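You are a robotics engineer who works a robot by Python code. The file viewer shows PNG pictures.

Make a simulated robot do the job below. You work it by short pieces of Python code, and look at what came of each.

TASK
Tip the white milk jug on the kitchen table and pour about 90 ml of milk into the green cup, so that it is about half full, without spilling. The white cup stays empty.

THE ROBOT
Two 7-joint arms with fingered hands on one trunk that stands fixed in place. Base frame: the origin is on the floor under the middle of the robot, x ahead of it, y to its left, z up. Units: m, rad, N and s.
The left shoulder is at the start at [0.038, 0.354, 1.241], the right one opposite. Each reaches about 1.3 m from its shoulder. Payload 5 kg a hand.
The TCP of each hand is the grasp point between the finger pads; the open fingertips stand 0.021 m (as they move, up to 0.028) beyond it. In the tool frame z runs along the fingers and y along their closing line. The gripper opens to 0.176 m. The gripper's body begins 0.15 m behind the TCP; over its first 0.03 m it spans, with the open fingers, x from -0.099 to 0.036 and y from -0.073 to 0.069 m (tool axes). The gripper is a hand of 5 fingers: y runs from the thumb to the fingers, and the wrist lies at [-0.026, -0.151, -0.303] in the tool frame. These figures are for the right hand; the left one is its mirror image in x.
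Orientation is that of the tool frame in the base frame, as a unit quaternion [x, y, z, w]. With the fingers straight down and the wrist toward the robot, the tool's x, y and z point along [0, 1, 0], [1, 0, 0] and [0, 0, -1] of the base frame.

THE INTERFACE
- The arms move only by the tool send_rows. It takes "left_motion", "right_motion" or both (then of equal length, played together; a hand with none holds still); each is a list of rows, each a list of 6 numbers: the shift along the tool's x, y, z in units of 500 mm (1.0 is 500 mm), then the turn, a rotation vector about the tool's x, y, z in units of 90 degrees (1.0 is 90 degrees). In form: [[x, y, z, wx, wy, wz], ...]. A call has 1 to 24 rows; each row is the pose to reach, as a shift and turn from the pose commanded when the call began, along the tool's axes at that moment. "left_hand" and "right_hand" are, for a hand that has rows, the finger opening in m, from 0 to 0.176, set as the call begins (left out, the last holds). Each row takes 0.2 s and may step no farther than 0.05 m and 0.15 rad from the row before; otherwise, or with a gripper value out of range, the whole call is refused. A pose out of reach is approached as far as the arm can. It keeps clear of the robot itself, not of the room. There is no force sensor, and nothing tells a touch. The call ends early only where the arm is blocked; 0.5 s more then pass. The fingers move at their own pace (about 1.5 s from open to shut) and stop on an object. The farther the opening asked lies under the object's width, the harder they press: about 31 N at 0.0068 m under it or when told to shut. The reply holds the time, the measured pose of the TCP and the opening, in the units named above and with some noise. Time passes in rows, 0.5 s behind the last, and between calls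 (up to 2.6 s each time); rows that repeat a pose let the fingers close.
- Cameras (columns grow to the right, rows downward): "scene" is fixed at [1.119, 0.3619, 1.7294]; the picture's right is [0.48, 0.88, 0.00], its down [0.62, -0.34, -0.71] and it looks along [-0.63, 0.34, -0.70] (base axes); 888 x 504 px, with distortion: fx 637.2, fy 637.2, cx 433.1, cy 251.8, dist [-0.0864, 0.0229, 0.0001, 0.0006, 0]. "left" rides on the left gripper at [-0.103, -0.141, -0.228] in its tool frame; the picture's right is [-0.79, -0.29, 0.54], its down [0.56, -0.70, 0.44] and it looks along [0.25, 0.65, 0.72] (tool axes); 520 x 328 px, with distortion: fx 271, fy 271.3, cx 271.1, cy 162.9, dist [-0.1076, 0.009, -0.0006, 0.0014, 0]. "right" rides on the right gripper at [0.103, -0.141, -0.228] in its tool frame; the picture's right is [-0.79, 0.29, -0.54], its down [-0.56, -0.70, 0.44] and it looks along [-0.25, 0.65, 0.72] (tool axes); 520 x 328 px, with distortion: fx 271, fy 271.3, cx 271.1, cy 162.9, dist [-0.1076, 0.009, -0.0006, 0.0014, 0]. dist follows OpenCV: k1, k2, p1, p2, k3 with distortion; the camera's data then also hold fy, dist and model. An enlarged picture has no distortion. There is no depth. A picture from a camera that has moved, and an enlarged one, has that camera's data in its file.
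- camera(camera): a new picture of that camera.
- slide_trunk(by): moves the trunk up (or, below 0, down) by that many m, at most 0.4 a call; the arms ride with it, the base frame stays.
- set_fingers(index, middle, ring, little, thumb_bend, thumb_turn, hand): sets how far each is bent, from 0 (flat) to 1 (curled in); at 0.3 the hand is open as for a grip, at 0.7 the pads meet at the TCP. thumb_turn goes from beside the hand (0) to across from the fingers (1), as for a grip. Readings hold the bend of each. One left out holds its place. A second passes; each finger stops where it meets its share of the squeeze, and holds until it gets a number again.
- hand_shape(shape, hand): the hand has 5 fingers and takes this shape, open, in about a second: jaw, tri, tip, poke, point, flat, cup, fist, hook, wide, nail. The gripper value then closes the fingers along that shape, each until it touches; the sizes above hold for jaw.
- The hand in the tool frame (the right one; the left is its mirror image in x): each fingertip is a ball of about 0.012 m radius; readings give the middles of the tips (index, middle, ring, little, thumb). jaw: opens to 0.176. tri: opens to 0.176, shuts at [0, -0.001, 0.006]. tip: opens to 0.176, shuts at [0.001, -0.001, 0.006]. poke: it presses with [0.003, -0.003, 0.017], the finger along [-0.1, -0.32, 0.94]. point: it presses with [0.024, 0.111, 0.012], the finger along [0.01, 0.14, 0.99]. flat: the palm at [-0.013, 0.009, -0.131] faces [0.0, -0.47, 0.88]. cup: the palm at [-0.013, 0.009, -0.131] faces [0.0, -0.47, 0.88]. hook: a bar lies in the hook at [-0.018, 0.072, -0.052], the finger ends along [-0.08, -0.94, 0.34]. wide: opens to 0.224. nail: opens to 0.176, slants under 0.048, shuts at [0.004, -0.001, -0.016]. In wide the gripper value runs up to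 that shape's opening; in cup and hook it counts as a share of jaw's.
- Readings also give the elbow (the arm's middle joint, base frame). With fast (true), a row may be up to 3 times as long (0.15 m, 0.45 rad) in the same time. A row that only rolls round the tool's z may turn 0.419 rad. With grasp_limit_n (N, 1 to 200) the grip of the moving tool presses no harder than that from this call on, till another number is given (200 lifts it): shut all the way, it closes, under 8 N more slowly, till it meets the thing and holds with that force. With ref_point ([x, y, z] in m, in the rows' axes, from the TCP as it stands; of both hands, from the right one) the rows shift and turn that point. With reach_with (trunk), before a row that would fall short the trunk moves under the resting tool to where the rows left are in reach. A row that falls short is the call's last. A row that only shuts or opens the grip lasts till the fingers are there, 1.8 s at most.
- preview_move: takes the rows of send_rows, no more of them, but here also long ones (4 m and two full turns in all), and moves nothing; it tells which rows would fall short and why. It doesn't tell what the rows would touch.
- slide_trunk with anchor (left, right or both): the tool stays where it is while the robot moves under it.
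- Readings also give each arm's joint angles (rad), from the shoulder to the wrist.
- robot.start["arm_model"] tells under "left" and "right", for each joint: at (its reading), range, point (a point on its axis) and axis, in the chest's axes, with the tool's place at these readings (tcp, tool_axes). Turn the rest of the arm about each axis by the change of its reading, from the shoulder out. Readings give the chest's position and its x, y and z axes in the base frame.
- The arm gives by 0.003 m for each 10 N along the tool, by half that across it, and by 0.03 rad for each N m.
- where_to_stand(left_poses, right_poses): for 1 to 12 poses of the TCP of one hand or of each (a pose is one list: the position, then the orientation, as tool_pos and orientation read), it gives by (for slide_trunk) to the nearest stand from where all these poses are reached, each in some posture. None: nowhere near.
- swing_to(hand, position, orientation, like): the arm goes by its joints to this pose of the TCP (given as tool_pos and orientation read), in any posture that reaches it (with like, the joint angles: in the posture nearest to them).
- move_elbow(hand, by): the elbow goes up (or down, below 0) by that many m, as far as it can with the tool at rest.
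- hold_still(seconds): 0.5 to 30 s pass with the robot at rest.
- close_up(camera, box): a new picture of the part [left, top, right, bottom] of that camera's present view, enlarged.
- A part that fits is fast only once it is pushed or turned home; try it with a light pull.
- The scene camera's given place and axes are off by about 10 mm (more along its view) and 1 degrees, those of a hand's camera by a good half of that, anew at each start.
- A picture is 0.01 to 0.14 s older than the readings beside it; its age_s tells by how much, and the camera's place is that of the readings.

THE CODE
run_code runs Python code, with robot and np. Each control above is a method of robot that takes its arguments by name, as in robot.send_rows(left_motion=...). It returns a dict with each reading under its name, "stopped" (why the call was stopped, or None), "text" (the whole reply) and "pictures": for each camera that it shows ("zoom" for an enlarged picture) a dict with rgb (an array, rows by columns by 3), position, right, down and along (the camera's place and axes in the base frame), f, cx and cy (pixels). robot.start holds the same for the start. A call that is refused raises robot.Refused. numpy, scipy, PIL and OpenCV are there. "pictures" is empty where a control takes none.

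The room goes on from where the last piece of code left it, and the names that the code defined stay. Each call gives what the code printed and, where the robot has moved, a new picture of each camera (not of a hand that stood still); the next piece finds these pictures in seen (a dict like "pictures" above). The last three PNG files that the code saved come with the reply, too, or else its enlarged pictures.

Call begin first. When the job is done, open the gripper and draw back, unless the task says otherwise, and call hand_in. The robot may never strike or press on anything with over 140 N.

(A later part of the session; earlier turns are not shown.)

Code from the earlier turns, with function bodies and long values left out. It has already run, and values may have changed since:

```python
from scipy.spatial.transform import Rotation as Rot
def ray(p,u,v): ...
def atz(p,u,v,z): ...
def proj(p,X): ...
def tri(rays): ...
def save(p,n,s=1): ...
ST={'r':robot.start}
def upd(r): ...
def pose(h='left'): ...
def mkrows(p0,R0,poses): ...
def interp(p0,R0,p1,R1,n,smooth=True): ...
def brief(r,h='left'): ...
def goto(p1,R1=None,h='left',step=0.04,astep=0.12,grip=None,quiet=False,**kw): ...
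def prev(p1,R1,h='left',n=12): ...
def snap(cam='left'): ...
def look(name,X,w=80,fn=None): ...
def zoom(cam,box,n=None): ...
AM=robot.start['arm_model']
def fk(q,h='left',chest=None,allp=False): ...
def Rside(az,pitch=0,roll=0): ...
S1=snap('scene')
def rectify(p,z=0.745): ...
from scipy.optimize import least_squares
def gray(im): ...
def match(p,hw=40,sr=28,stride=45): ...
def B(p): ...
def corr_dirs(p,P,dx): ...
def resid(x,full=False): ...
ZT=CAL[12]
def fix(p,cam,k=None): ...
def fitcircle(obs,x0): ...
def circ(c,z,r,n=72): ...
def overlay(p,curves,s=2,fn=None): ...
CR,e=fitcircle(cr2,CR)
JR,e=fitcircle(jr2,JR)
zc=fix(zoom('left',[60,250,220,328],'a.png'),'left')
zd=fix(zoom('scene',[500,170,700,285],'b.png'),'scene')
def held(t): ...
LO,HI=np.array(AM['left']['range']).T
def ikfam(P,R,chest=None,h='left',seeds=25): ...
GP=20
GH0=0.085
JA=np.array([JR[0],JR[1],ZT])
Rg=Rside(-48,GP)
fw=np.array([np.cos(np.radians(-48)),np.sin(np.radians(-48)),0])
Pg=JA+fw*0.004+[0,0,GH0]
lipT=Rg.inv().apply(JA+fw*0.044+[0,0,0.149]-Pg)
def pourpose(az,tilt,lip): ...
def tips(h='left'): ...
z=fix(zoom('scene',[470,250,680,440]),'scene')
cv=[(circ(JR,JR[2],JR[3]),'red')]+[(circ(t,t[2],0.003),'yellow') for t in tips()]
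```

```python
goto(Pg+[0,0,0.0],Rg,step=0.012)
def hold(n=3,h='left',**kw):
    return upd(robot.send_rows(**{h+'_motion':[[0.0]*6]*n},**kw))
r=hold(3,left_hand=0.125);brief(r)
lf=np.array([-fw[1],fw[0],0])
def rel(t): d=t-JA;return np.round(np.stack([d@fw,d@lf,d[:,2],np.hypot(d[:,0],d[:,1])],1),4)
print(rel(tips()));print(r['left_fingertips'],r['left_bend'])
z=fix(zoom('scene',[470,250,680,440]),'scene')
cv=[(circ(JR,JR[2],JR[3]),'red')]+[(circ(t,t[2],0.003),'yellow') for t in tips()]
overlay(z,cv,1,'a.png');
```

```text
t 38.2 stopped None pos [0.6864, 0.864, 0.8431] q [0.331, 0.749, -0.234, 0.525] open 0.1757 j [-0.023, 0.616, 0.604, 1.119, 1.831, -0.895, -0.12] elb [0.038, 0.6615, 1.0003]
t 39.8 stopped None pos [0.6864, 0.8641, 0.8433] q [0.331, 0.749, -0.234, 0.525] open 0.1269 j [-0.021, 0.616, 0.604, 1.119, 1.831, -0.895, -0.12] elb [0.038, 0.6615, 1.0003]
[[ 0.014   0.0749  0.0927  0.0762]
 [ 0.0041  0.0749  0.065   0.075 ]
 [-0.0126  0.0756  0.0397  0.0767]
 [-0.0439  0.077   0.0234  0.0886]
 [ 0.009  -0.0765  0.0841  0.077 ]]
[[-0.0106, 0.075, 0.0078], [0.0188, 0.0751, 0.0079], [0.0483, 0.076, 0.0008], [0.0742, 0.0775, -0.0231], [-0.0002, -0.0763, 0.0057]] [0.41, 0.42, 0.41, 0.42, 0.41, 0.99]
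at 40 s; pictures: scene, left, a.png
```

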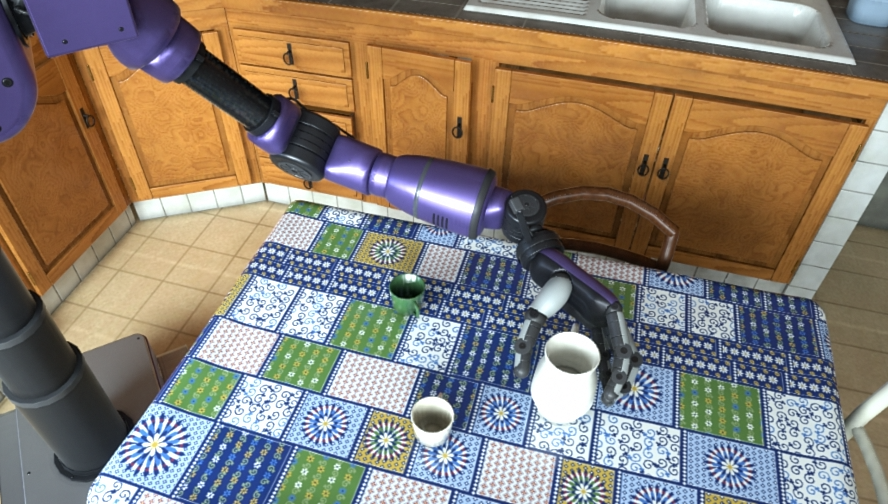

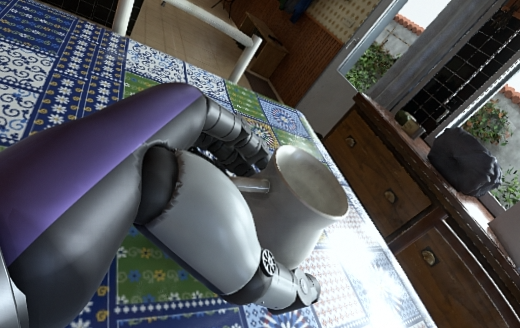

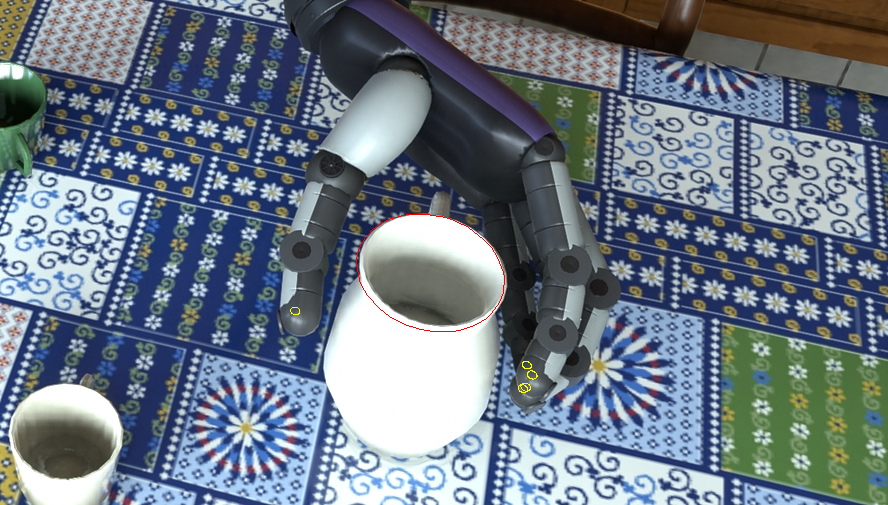

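```python
r=hold(4,left_hand=0.0,grasp_limit_n=7);r=hold(3);brief(r);print(rel(tips()),r['left_bend'])
r=hold(5,left_hand=0.0,grasp_limit_n=200);brief(r);print(rel(tips()),r['left_bend'])
z=fix(zoom('scene',[470,250,680,440]),'scene')
cv=[(circ(JR,JR[2],JR[3]),'red')]+[(circ(t,t[2],0.003),'yellow') for t in tips()]
overlay(z,cv,1,'a.png');
zg=fix(zoom('left',[200,110,400,310]),'left');zg['tool']=pose()
overlay(zg,[(circ(JR,JR[2],JR[3]),'red')],2,'b.png');
```

```text
t 42.9 stopped None pos [0.6866, 0.8639, 0.8432] q [0.331, 0.749, -0.232, 0.525] open 0.0946 j [-0.023, 0.614, 0.604, 1.119, 1.831, -0.894, -0.122] elb [0.0379, 0.6601, 1.0011]
[[ 0.013   0.0589  0.0931  0.0603]
 [ 0.003   0.0602  0.0654  0.0603]
 [-0.013   0.0612  0.0409  0.0625]
 [-0.0422  0.0573  0.0221  0.0712]
 [ 0.0092 -0.0628  0.0837  0.0635]] [0.49, 0.48, 0.48, 0.51, 0.49, 1.0]
t 44.0 stopped None pos [0.6865, 0.8638, 0.8432] q [0.332, 0.748, -0.231, 0.526] open 0.0912 j [-0.019, 0.614, 0.606, 1.117, 1.834, -0.897, -0.129] elb [0.0395, 0.6584, 0.999]
[[ 0.0136  0.0563  0.0928  0.0579]
 [ 0.0038  0.0591  0.0653  0.0592]
 [-0.0127  0.0607  0.0405  0.062 ]
 [-0.042   0.0557  0.0223  0.0697]
 [ 0.0088 -0.0613  0.0846  0.0619]] [0.5, 0.49, 0.49, 0.52, 0.5, 1.0]
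at 44 s; pictures: scene, left, a.png, b.png
```

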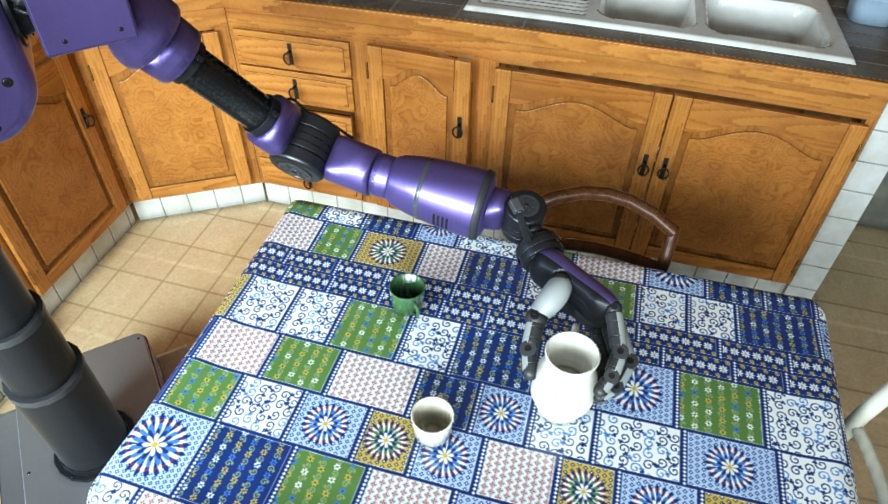

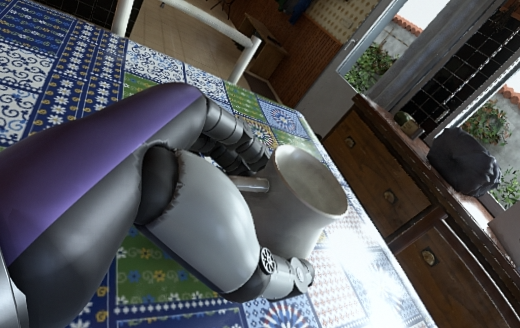

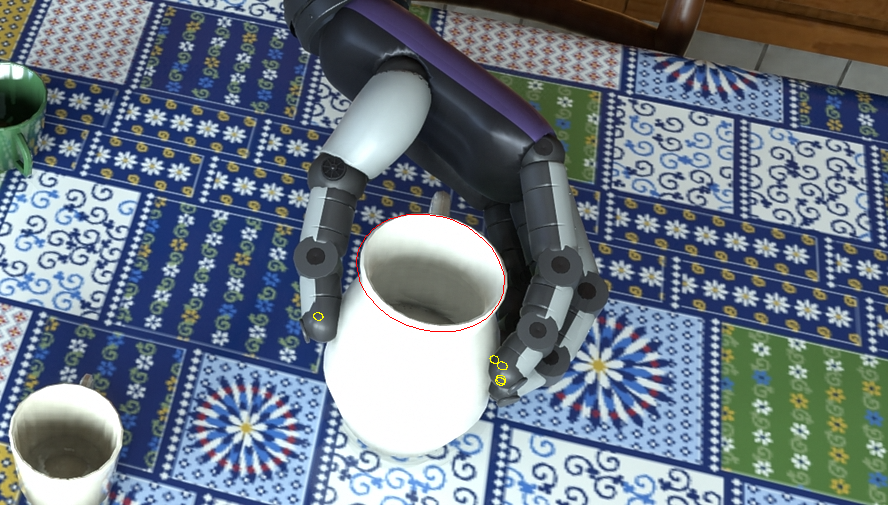

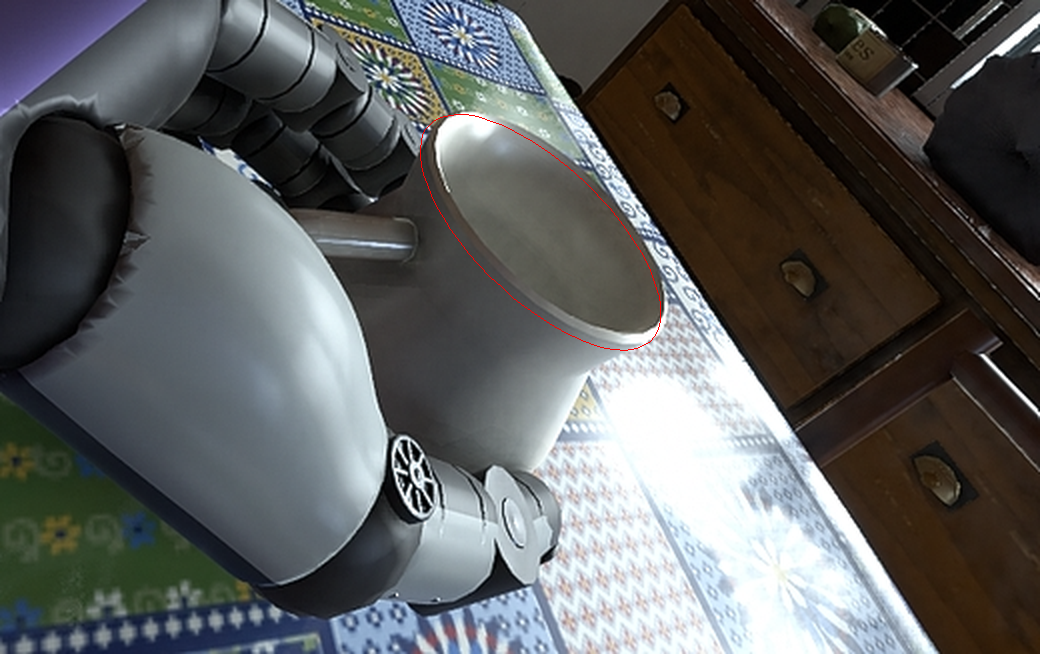

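```python
PG,RG=pose()
def jugcurves(P=None,R=None):
    if P is None:P,R=pose()
    out=[]
    for h,r_ in [(JR[2]-ZT,JR[3])]:
        c=circ(JA,ZT+h,r_);out.append((P+R.apply(RG.inv().apply(c-PG)),'red'))
    return out
def check(fa='a.png',fb='b.png'):
    P,R=pose()
    z=fix(zoom('left',[200,110,400,310]),'left');z['tool']=(P,R)
    overlay(z,jugcurves(),2,fb)
    c=proj(fix(S1,'scene'),P)[0]
    zs=fix(zoom('scene',[c[0]-105,c[1]-80,c[0]+105,c[1]+80]),'scene')
    overlay(zs,jugcurves(),1,fa)
    return z,zs
goto(PG+[0,0,0.03],RG,step=0.006)
r=hold(5);brief(r);print(r['left_fingertips'])
za,zb=check()
```

```text
t 45.9 stopped None pos [0.6881, 0.864, 0.8711] q [0.333, 0.748, -0.235, 0.524] open 0.086 j [-0.045, 0.637, 0.607, 1.18, 1.815, -0.888, -0.049] elb [0.0312, 0.6721, 1.0068]
t 46.9 stopped None pos [0.6881, 0.8642, 0.8707] q [0.332, 0.747, -0.235, 0.525] open 0.0857 j [-0.045, 0.637, 0.607, 1.176, 1.817, -0.89, -0.052] elb [0.0312, 0.6721, 1.0068]
[[-0.0099, 0.0528, 0.0069], [0.0197, 0.0598, 0.0082], [0.0476, 0.0567, -0.0001], [0.0745, 0.0548, -0.0211], [0.0002, -0.058, 0.005]]
at 47 s; pictures: scene, left, b.png, a.png
```

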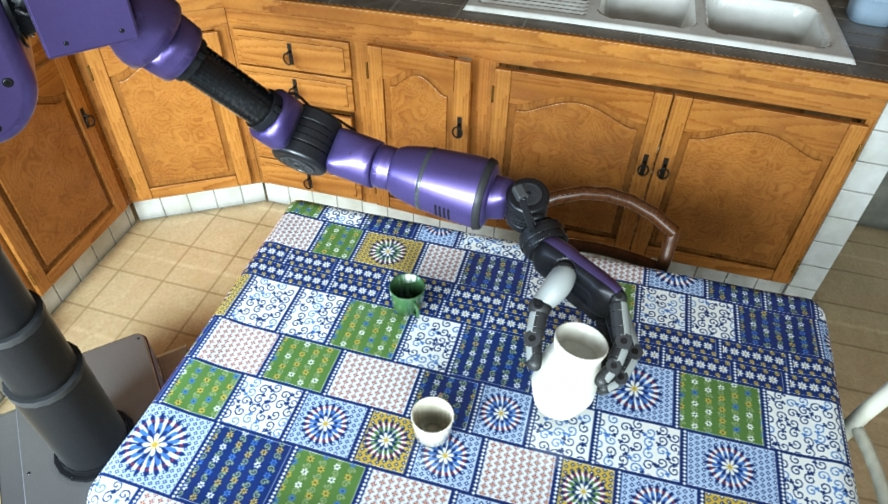

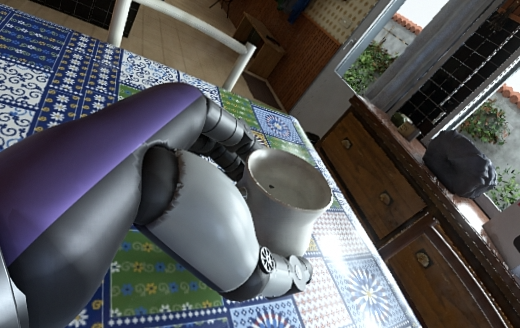

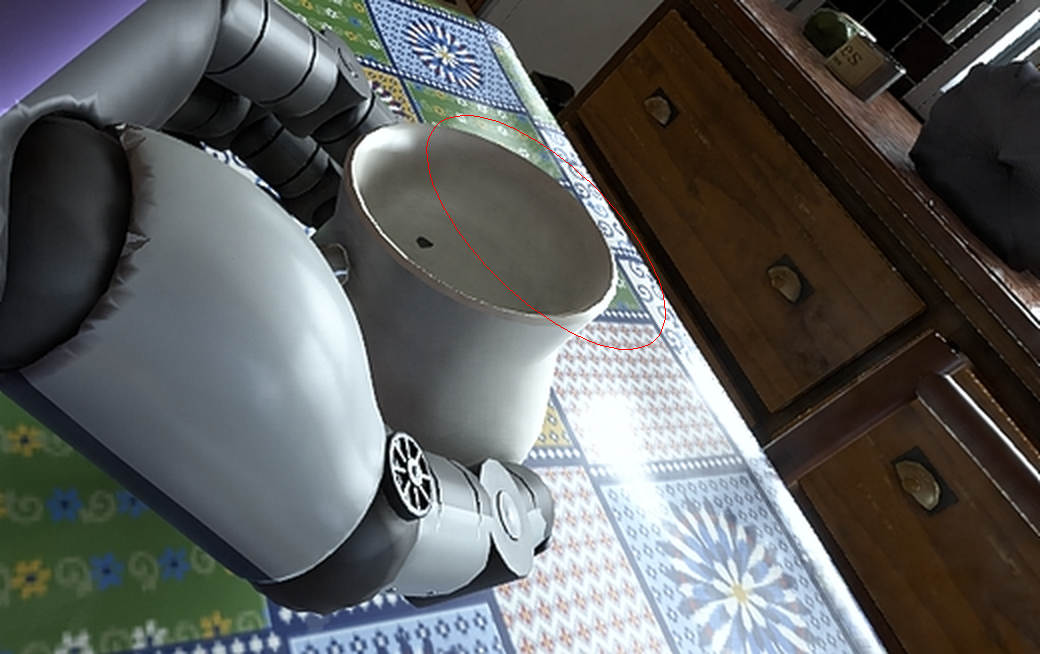

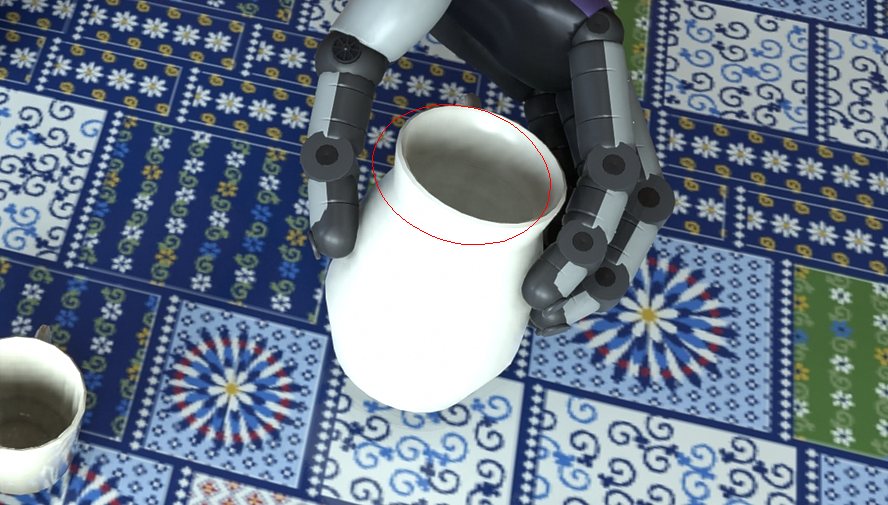

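```python
def fitrim(obs,c0,n0,r=None):
    r=JR[3]-0.0005 if r is None else r
    n0=np.array(n0,float);n0/=np.linalg.norm(n0)
    e1=np.cross(n0,[0.3,0.5,0.1]);e1/=np.linalg.norm(e1);e2=np.cross(n0,e1)
    t=np.linspace(0,2*np.pi,720)
    def geo(x):
        Rr=Rot.from_rotvec(x[3]*e1+x[4]*e2);return x[:3],Rr.apply(n0),Rr.apply(e1),Rr.apply(e2)
    def f(x):
        c,n,a,b=geo(x);C=c+r*(np.outer(np.cos(t),a)+np.outer(np.sin(t),b));out=[]
        for p,pts,s in obs:
            for u,v in pts:
                o,d=ray(p,(u+.5)/s-.5,(v+.5)/s-.5);dd=np.linalg.norm(np.cross(C-o,d),axis=1)
                X=o+d*((c-o)@n)/(d@n);out.append(dd.min()*np.sign(np.linalg.norm(X-c)-r))
        return np.array(out)
    s=least_squares(f,np.r_[c0,0,0],diff_step=None,x_scale=[.01,.01,.01,.1,.1],jac='3-point');c,n,a,b=geo(s.x)
    return c,n,np.round(s.fun*1000,1)
c,n,e=fitrim([(za,[(343,170),(360,137),(410,122),(470,132),(540,168),(595,220),(618,275),(600,315),(545,324),(470,303),(400,262),(355,215)],2),(zb,[(396,150),(410,118),(450,104),(505,116),(550,150),(567,190),(550,222)],1)],[0.68,0.87,0.93],[0,0,1])
print(c,n,e,np.degrees(np.arccos(n[2])),'n fw,lf',n@fw,n@lf)
base=c-n*0.1483;print(rel(np.array([c,base])),'lowest',base[2]-0.038*np.hypot(n[0],n[1])-ZT)
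T=tips()-base;hh=T@n;print(hh,np.linalg.norm(T-np.outer(hh,n),axis=1))
f2=fw-n*(n@fw);f2/=np.linalg.norm(f2);print(T@f2)
```

```text
[0.68189752 0.88516204 0.92423589] [-0.03533563  0.19660453  0.97984593] [ 0.3 -0.6 -0.4  0.1  0.1  0.4  1.   1.6  0.5 -0.2  0.4  1.1  0.3 -0.
  0.9  1.   0.6  1.1  2. ] 11.52261598143658 n fw,lf -0.16974978704347898 0.10529462081719601
[[-0.0153  0.0106  0.1665  0.0186]
 [ 0.0099 -0.005   0.0212  0.0111]] lowest 0.01361372143358719
[0.10210818 0.07657994 0.05619613 0.04303397 0.0829146 ] [0.05295275 0.05871333 0.05871422 0.07222631 0.06259177]
[ 0.02206862  0.00877324 -0.01222717 -0.04377042  0.01343692]
at 47 s; pictures: none, as the robot has not moved
```

```python
r=upd(robot.hold_still(seconds=2));brief(r);print(r['left_fingertips'],r['left_bend'])
za2=fix(zoom('left',[200,110,400,310]),'left')
def ring3(c,n,r=JR[3]):
    n=np.array(n);a=np.cross(n,[0.3,0.5,0.1]);a/=np.linalg.norm(a);b=np.cross(n,a);t=np.linspace(0,2*np.pi,73)
    return c+r*(np.outer(np.cos(t),a)+np.outer(np.sin(t),b))
overlay(za2,[(ring3(c,n),'red')],2,'b.png');
```

```text
t 48.9 stopped None pos [0.6881, 0.8642, 0.8707] q [0.332, 0.747, -0.235, 0.525] open 0.0857 j [-0.045, 0.637, 0.607, 1.176, 1.817, -0.89, -0.052] elb [0.0312, 0.6721, 1.0068]
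[[-0.0099, 0.0528, 0.0069], [0.0197, 0.0598, 0.0082], [0.0476, 0.0567, -0.0001], [0.0745, 0.0548, -0.0211], [0.0002, -0.058, 0.005]] [0.52, 0.48, 0.5, 0.53, 0.51, 1.0]
at 49 s; pictures: scene, b.png
```

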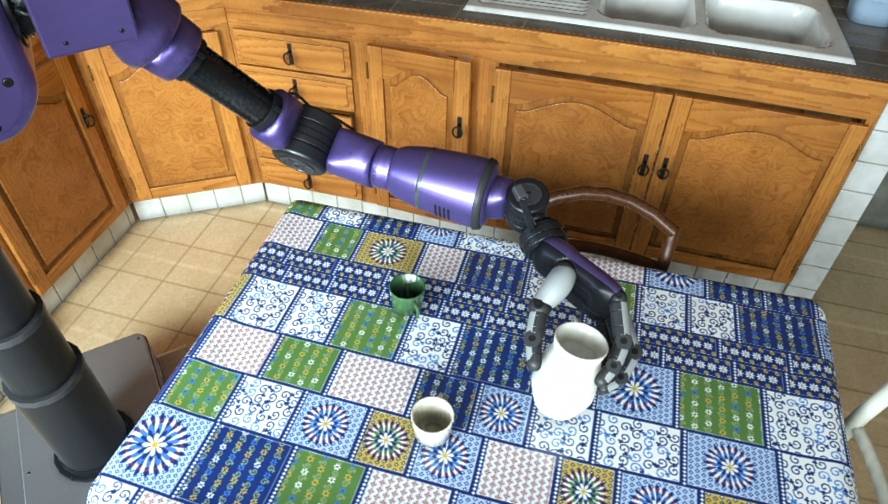

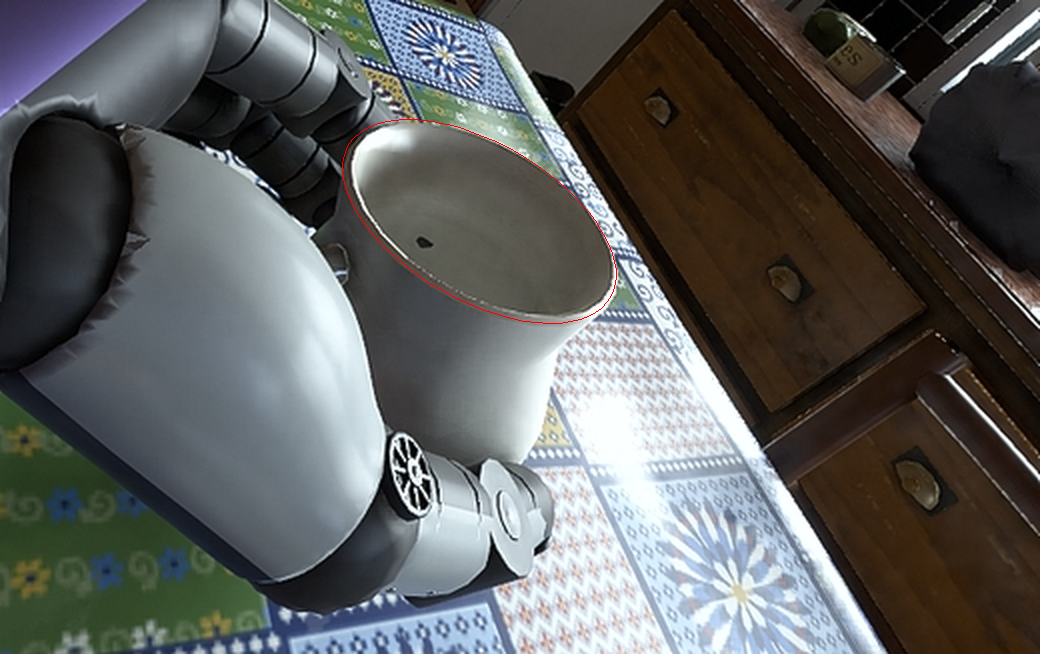

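```python
P,R=pose()
def align(a,b):
    v=np.cross(a,b);s=np.linalg.norm(v);return Rot.from_rotvec(v/s*np.arctan2(s,a@b))
baseT=R.inv().apply(base-P);nT=R.inv().apply(n)
R2=align(n,np.array([0,0,1.]))*R
P2=JA+[0,0,0.015]-R2.apply(baseT)
print(P2,rel(P2+R2.apply(np.array(ST['r']['left_fingertips']))))
print('wrist',P2+R2.apply([0.026,-0.151,-0.303]))
goto(P2,R2,step=0.006,astep=0.03)
def jugcurves(P=None,R=None):
    if P is None:P,R=pose()
    b=P+R.apply(baseT);nn=R.apply(nT)
    return [(ring3(b+nn*0.1483,nn),'red'),(ring3(b,nn,0.038),'cyan')]
za,zb=check()
```

```text
[0.68851534 0.85670415 0.86422301] [[ 0.0216  0.0483  0.1171  0.053 ]
 [ 0.0082  0.0581  0.0916  0.0587]
 [-0.0128  0.0573  0.0712  0.0587]
 [-0.0443  0.057   0.058   0.0722]
 [ 0.014  -0.061   0.0979  0.0626]]
wrist [0.38315765 0.95564242 0.97492036]
t 51.4 stopped None pos [0.6881, 0.8576, 0.8657] q [0.379, 0.776, -0.166, 0.477] open 0.0857 j [-0.113, 0.649, 0.578, 1.306, 1.709, -0.777, -0.061] elb [0.0054, 0.6721, 1.0133]
at 51 s; pictures: scene, left, b.png, a.png
```

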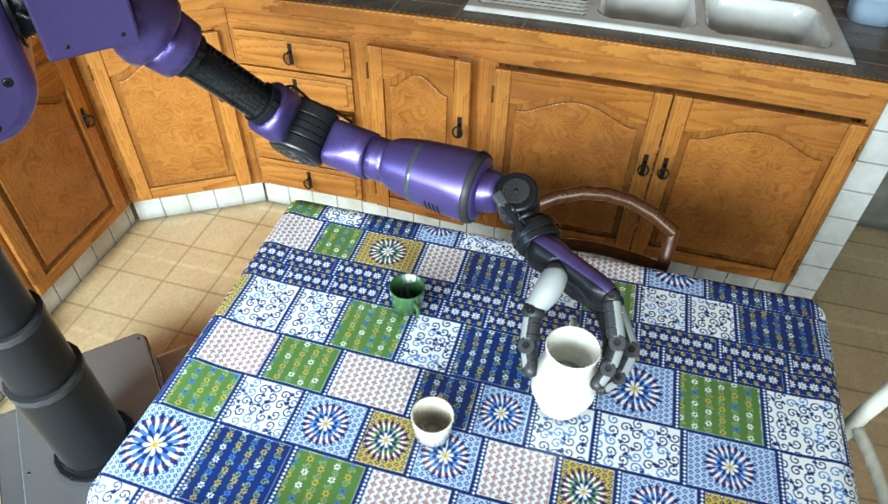

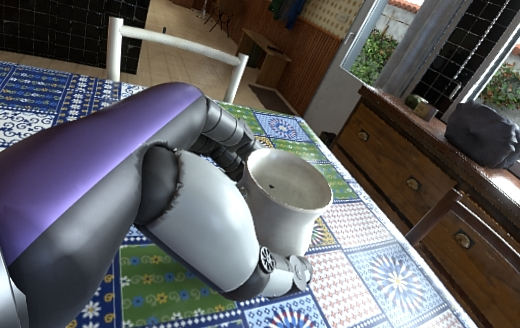

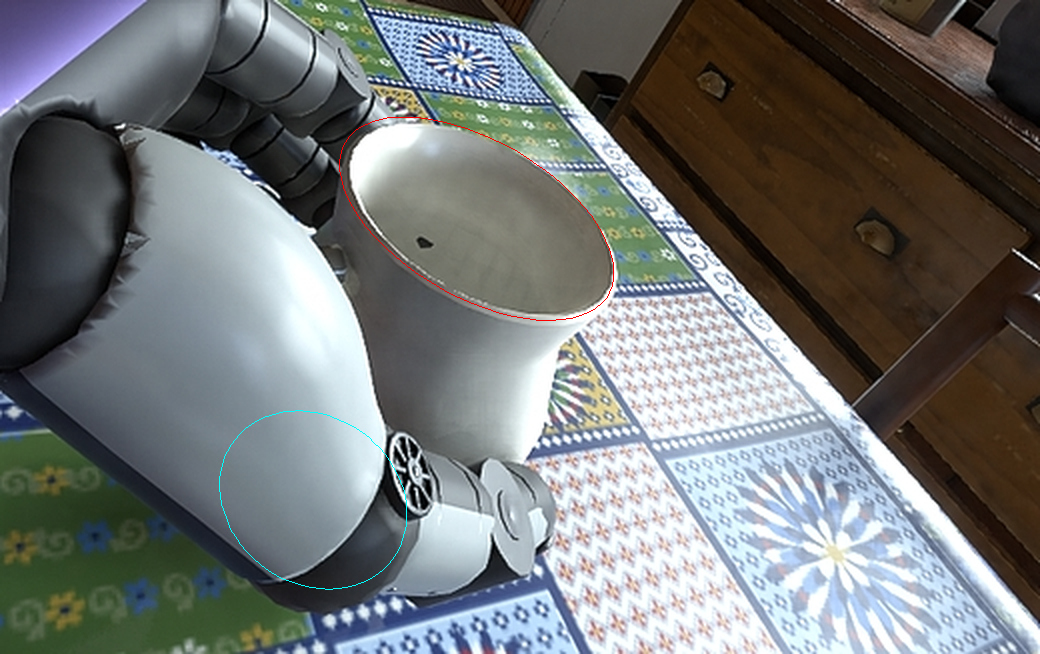

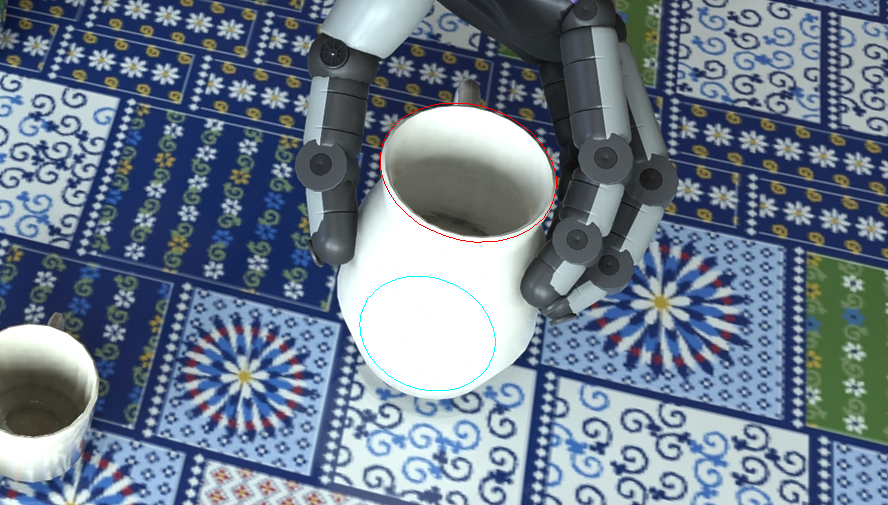

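```python
goto(P2+[0,0,-0.0165],R2,step=0.003)
r=hold(4,left_hand=0.0,grasp_limit_n=5);brief(r)
r=hold(5,left_hand=0.15,grasp_limit_n=200);brief(r)
z=fix(zoom('scene',[470,250,680,440]),'scene');overlay(z,[(circ(JR,JR[2],JR[3]),'red')],1,'a.png')
zg=fix(zoom('left',[200,110,400,310]),'left');overlay(zg,[(circ(JR,JR[2],JR[3]),'red')],2,'b.png');
```

```text
t 53.6 stopped None pos [0.6889, 0.8558, 0.8504] q [0.379, 0.776, -0.165, 0.476] open 0.0857 j [-0.098, 0.637, 0.572, 1.276, 1.712, -0.78, -0.099] elb [0.0113, 0.6664, 1.0037]
t 54.9 stopped None pos [0.6891, 0.856, 0.8505] q [0.38, 0.777, -0.165, 0.473] open 0.0896 j [-0.098, 0.639, 0.571, 1.278, 1.71, -0.78, -0.096] elb [0.0113, 0.6664, 1.0037]
t 57.0 stopped None pos [0.6882, 0.8553, 0.8488] q [0.379, 0.778, -0.167, 0.473] open 0.1526 j [-0.098, 0.637, 0.569, 1.276, 1.709, -0.78, -0.094] elb [0.0104, 0.6697, 1.0052]
at 57 s; pictures: scene, left, a.png, b.png
```

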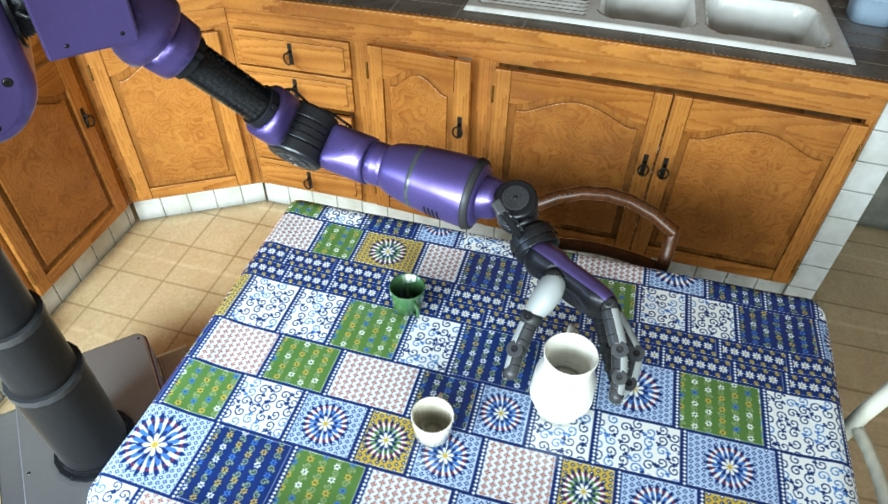

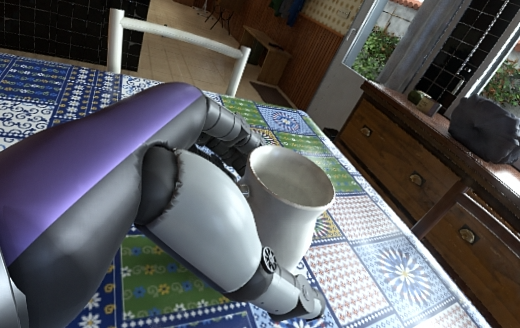

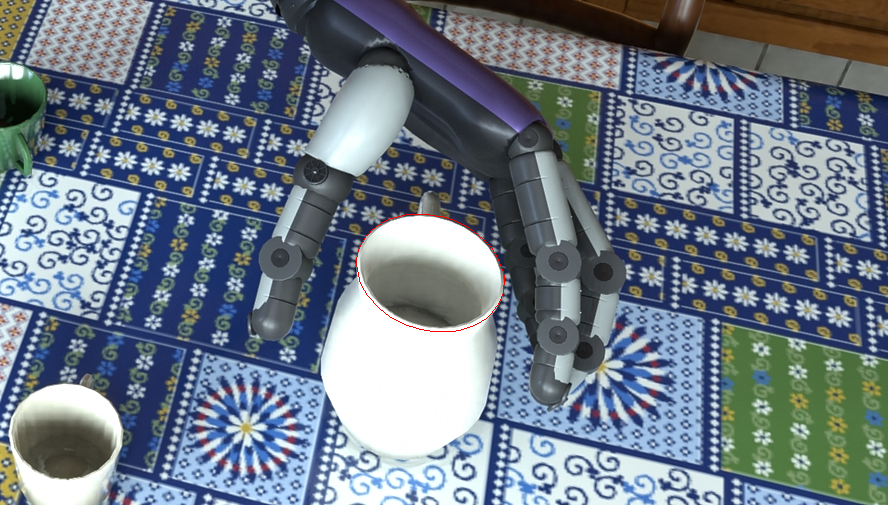

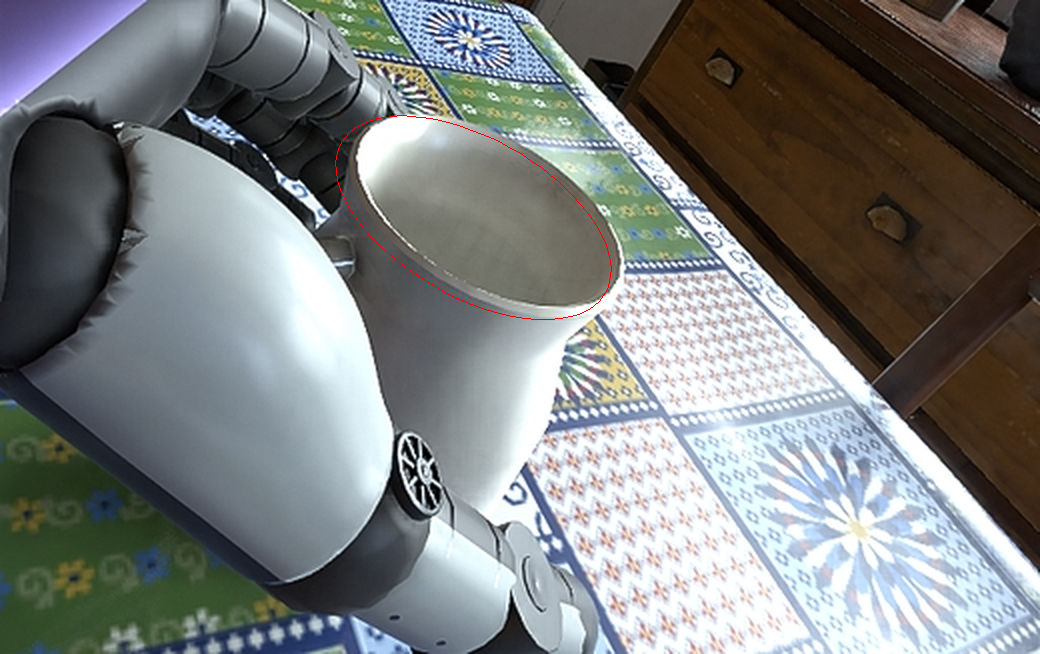

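```python
o1=(zg,[(347,170),(362,133),(405,116),(470,126),(540,162),(598,215),(624,270),(608,305),(555,319),(470,295),(400,250),(358,205)],2)
o2=(z,[(358,262),(372,230),(410,215),(450,220),(488,245),(503,280),(490,312)],1)
for ob in ([o1],[o2],[o1,o2]):
    def f(x): return np.concatenate([[np.hypot(*(atz(p,u/s,v/s,JR[2])[:2]-x))-JR[3] for u,v in pts] for p,pts,s in ob])
    s_=least_squares(f,JR[:2]);print(s_.x,np.round(s_.fun*1000,1))
JA0=JA.copy();JA=np.array([s_.x[0],s_.x[1],ZT])
X=atz(z,428,198,ZT+0.131);print('handle az',np.degrees(np.arctan2(X[1]-JA[1],X[0]-JA[0])))
AZ=-45;fw=np.array([np.cos(np.radians(AZ)),np.sin(np.radians(AZ)),0]);lf=np.array([-fw[1],fw[0],0])
Rg=Rside(AZ,22,10);Pg=JA+fw*0.002+[0,0,0.068]
tc=np.array([[-0.0105,0.061,0.0075],[0.019,0.061,0.008],[0.048,0.061,0.0005],[0.0745,0.056,-0.021],[0,-0.063,0.0055]])
print(rel(Pg+Rg.apply(tc)));print(rel(Pg+Rg.apply(np.array(ST['r']['left_fingertips']))))
print('wrist',rel(np.array([Pg+Rg.apply([0.026,-0.151,-0.303])])))
```

```text
[0.68733779 0.86372365] [ 0.6 -0.1  0.5  0.5 -0.6 -0.1  1.1  0.6  0.2 -0.8 -0.5  1. ]
[0.68418266 0.86627984] [-1.1 -0.1 -0.3 -0.2 -0.1 -0.3 -1. ]
[0.68626222 0.86441144] [-0.5 -0.8  0.5  1.2  0.5  1.1  2.   0.9 -0.1 -1.7 -1.7 -0.3 -1.2  1.5
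  2.4  2.6  1.7 -0.  -2.3]
handle az 140.8100511926201
[[ 0.0168  0.0582  0.0846  0.0606]
 [ 0.0064  0.0634  0.0575  0.0637]
 [-0.0113  0.0684  0.0338  0.0693]
 [-0.0413  0.0681  0.0169  0.0796]
 [ 0.003  -0.062   0.0558  0.0621]]
[[ 0.0172  0.085   0.0891  0.0867]
 [ 0.0069  0.09    0.0612  0.0903]
 [-0.0083  0.0951  0.0376  0.0955]
 [-0.0431  0.0954  0.0231  0.1047]
 [ 0.002  -0.0874  0.051   0.0874]]
wrist [[-0.2984 -0.1442  0.1335  0.3314]]
at 57 s; pictures: none, as the robot has not moved
```

```python
JA=np.array([0.6845,0.866,ZT])
AZ=-43;fw=np.array([np.cos(np.radians(AZ)),np.sin(np.radians(AZ)),0]);lf=np.array([-fw[1],fw[0],0])
Rg=Rside(AZ,22,10);Pg=JA+fw*0.002-lf*0.001+[0,0,0.069]
goto(Pg+[0,0,0.012],Rg,step=0.008,astep=0.05)
goto(Pg,Rg,step=0.005)
r=hold(3,left_hand=0.122);brief(r);print(rel(tips()))
z=fix(zoom('scene',[470,250,680,440]),'scene');overlay(z,[(circ(JA,JR[2],JR[3]),'red')]+[(circ(t,t[2],0.003),'yellow') for t in tips()],1,'a.png');
```

```text
t 58.5 stopped None pos [0.6848, 0.8633, 0.8365] q [0.367, 0.741, -0.155, 0.541] open 0.1526 j [-0.021, 0.543, 0.665, 1.145, 1.855, -0.859, -0.333] elb [0.0375, 0.633, 0.9777]
t 59.8 stopped None pos [0.6867, 0.865, 0.8301] q [0.371, 0.743, -0.157, 0.535] open 0.1526 j [-0.009, 0.548, 0.658, 1.117, 1.854, -0.871, -0.353] elb [0.043, 0.6336, 0.9826]
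t 61.1 stopped None pos [0.6867, 0.865, 0.8299] q [0.371, 0.743, -0.158, 0.535] open 0.122 j [-0.009, 0.548, 0.658, 1.117, 1.852, -0.871, -0.353] elb [0.043, 0.6336, 0.9826]
[[ 0.0175  0.0704  0.0909  0.0725]
 [ 0.0061  0.0757  0.0639  0.076 ]
 [-0.0092  0.0831  0.0406  0.0836]
 [-0.0401  0.0889  0.026   0.0975]
 [ 0.0017 -0.0721  0.0586  0.0721]]
at 61 s; pictures: scene, left, a.png
```

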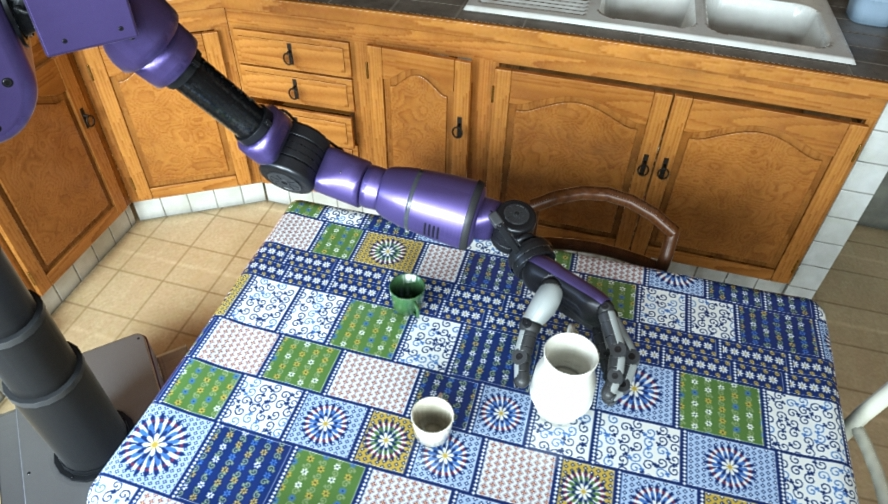

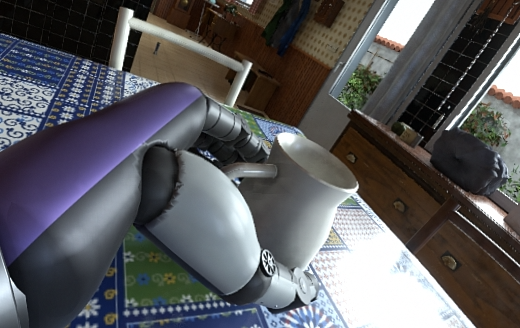

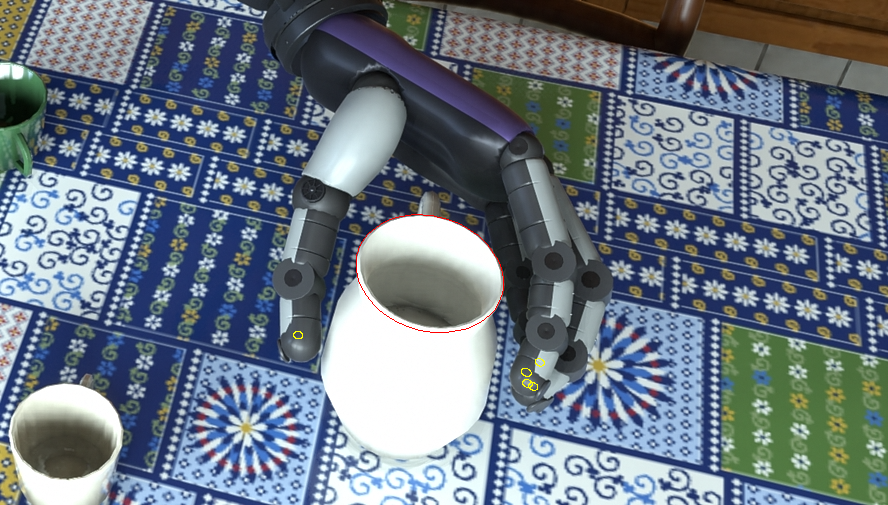

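```python
P,R=pose();goto(P+[0,0,-0.0035],R,step=0.003)
r=hold(4,left_hand=0.0,grasp_limit_n=7);r=hold(3);brief(r);print(rel(tips()),r['left_bend'])
r=hold(5,left_hand=0.0,grasp_limit_n=200);r=hold(4);brief(r);print(rel(tips()),r['left_bend'])
PG,RG=pose();baseT=RG.inv().apply(JA-PG);nT=RG.inv().apply([0,0,1.])
za,zb=check()
```

```text
t 62.0 stopped None pos [0.6863, 0.8653, 0.8248] q [0.37, 0.743, -0.158, 0.535] open 0.1222 j [-0.002, 0.546, 0.658, 1.105, 1.855, -0.876, -0.363] elb [0.0462, 0.6333, 0.981]
t 64.5 stopped None pos [0.6862, 0.8655, 0.8249] q [0.371, 0.743, -0.158, 0.535] open 0.0983 j [-0.003, 0.548, 0.658, 1.107, 1.854, -0.874, -0.361] elb [0.0462, 0.6333, 0.981]
[[ 0.0168  0.057   0.0844  0.0594]
 [ 0.0045  0.0594  0.0559  0.0596]
 [-0.0119  0.0603  0.0322  0.0614]
 [-0.0402  0.0847  0.0193  0.0938]
 [ 0.001  -0.0668  0.0537  0.0668]] [0.49, 0.5, 0.52, 0.44, 0.46, 1.0]
t 66.5 stopped None pos [0.686, 0.8652, 0.8249] q [0.371, 0.743, -0.157, 0.535] open 0.0941 j [-0.003, 0.546, 0.658, 1.108, 1.854, -0.873, -0.361] elb [0.0462, 0.6333, 0.981]
[[ 0.0163  0.056   0.0828  0.0583]
 [ 0.0045  0.0592  0.0554  0.0594]
 [-0.0132  0.0587  0.0318  0.0602]
 [-0.0409  0.0838  0.0193  0.0933]
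 [ 0.0023 -0.0647  0.0549  0.0647]] [0.49, 0.5, 0.53, 0.45, 0.48, 1.0]
at 67 s; pictures: scene, left, b.png, a.png
```

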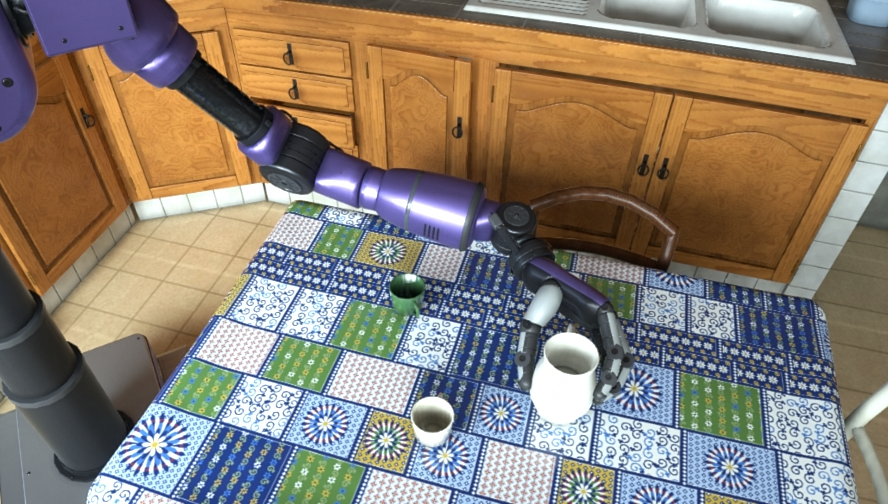

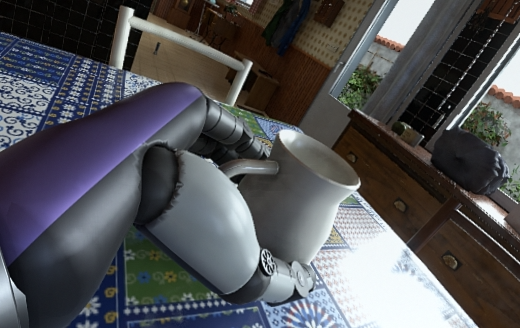

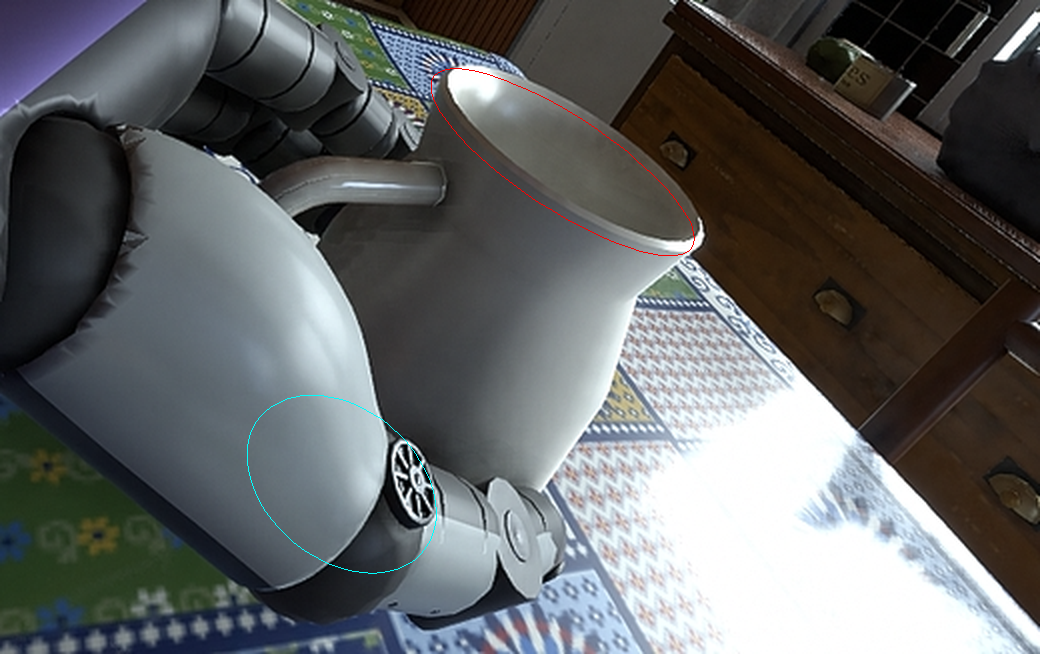

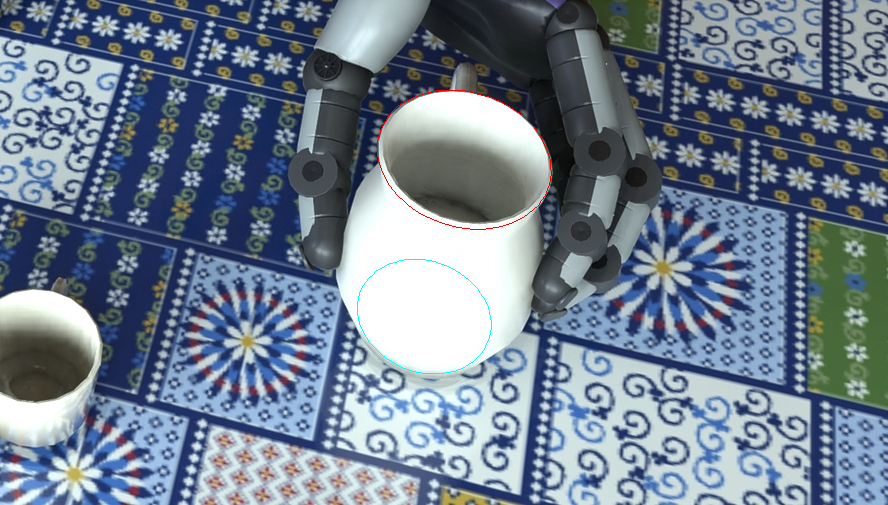

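```python
za0=za
goto(PG+[0,0,0.025],RG,step=0.005)
r=hold(5);brief(r);print(r['left_fingertips'],r['left_bend'])
za,zb=check()
```

```text
t 68.6 stopped None pos [0.6864, 0.8664, 0.8488] q [0.374, 0.741, -0.161, 0.534] open 0.0936 j [-0.026, 0.564, 0.658, 1.162, 1.84, -0.867, -0.298] elb [0.0373, 0.6399, 0.9861]
t 69.7 stopped None pos [0.6867, 0.8664, 0.8489] q [0.374, 0.741, -0.161, 0.534] open 0.0936 j [-0.024, 0.564, 0.658, 1.161, 1.84, -0.867, -0.298] elb [0.0373, 0.6399, 0.9861]
[[-0.0099, 0.0582, 0.0078], [0.02, 0.0561, 0.0072], [0.0473, 0.0501, 0.0007], [0.0744, 0.0679, -0.0209], [0.0014, -0.0657, 0.0051]] [0.49, 0.5, 0.53, 0.47, 0.48, 1.0]
at 70 s; pictures: scene, left, b.png, a.png
```

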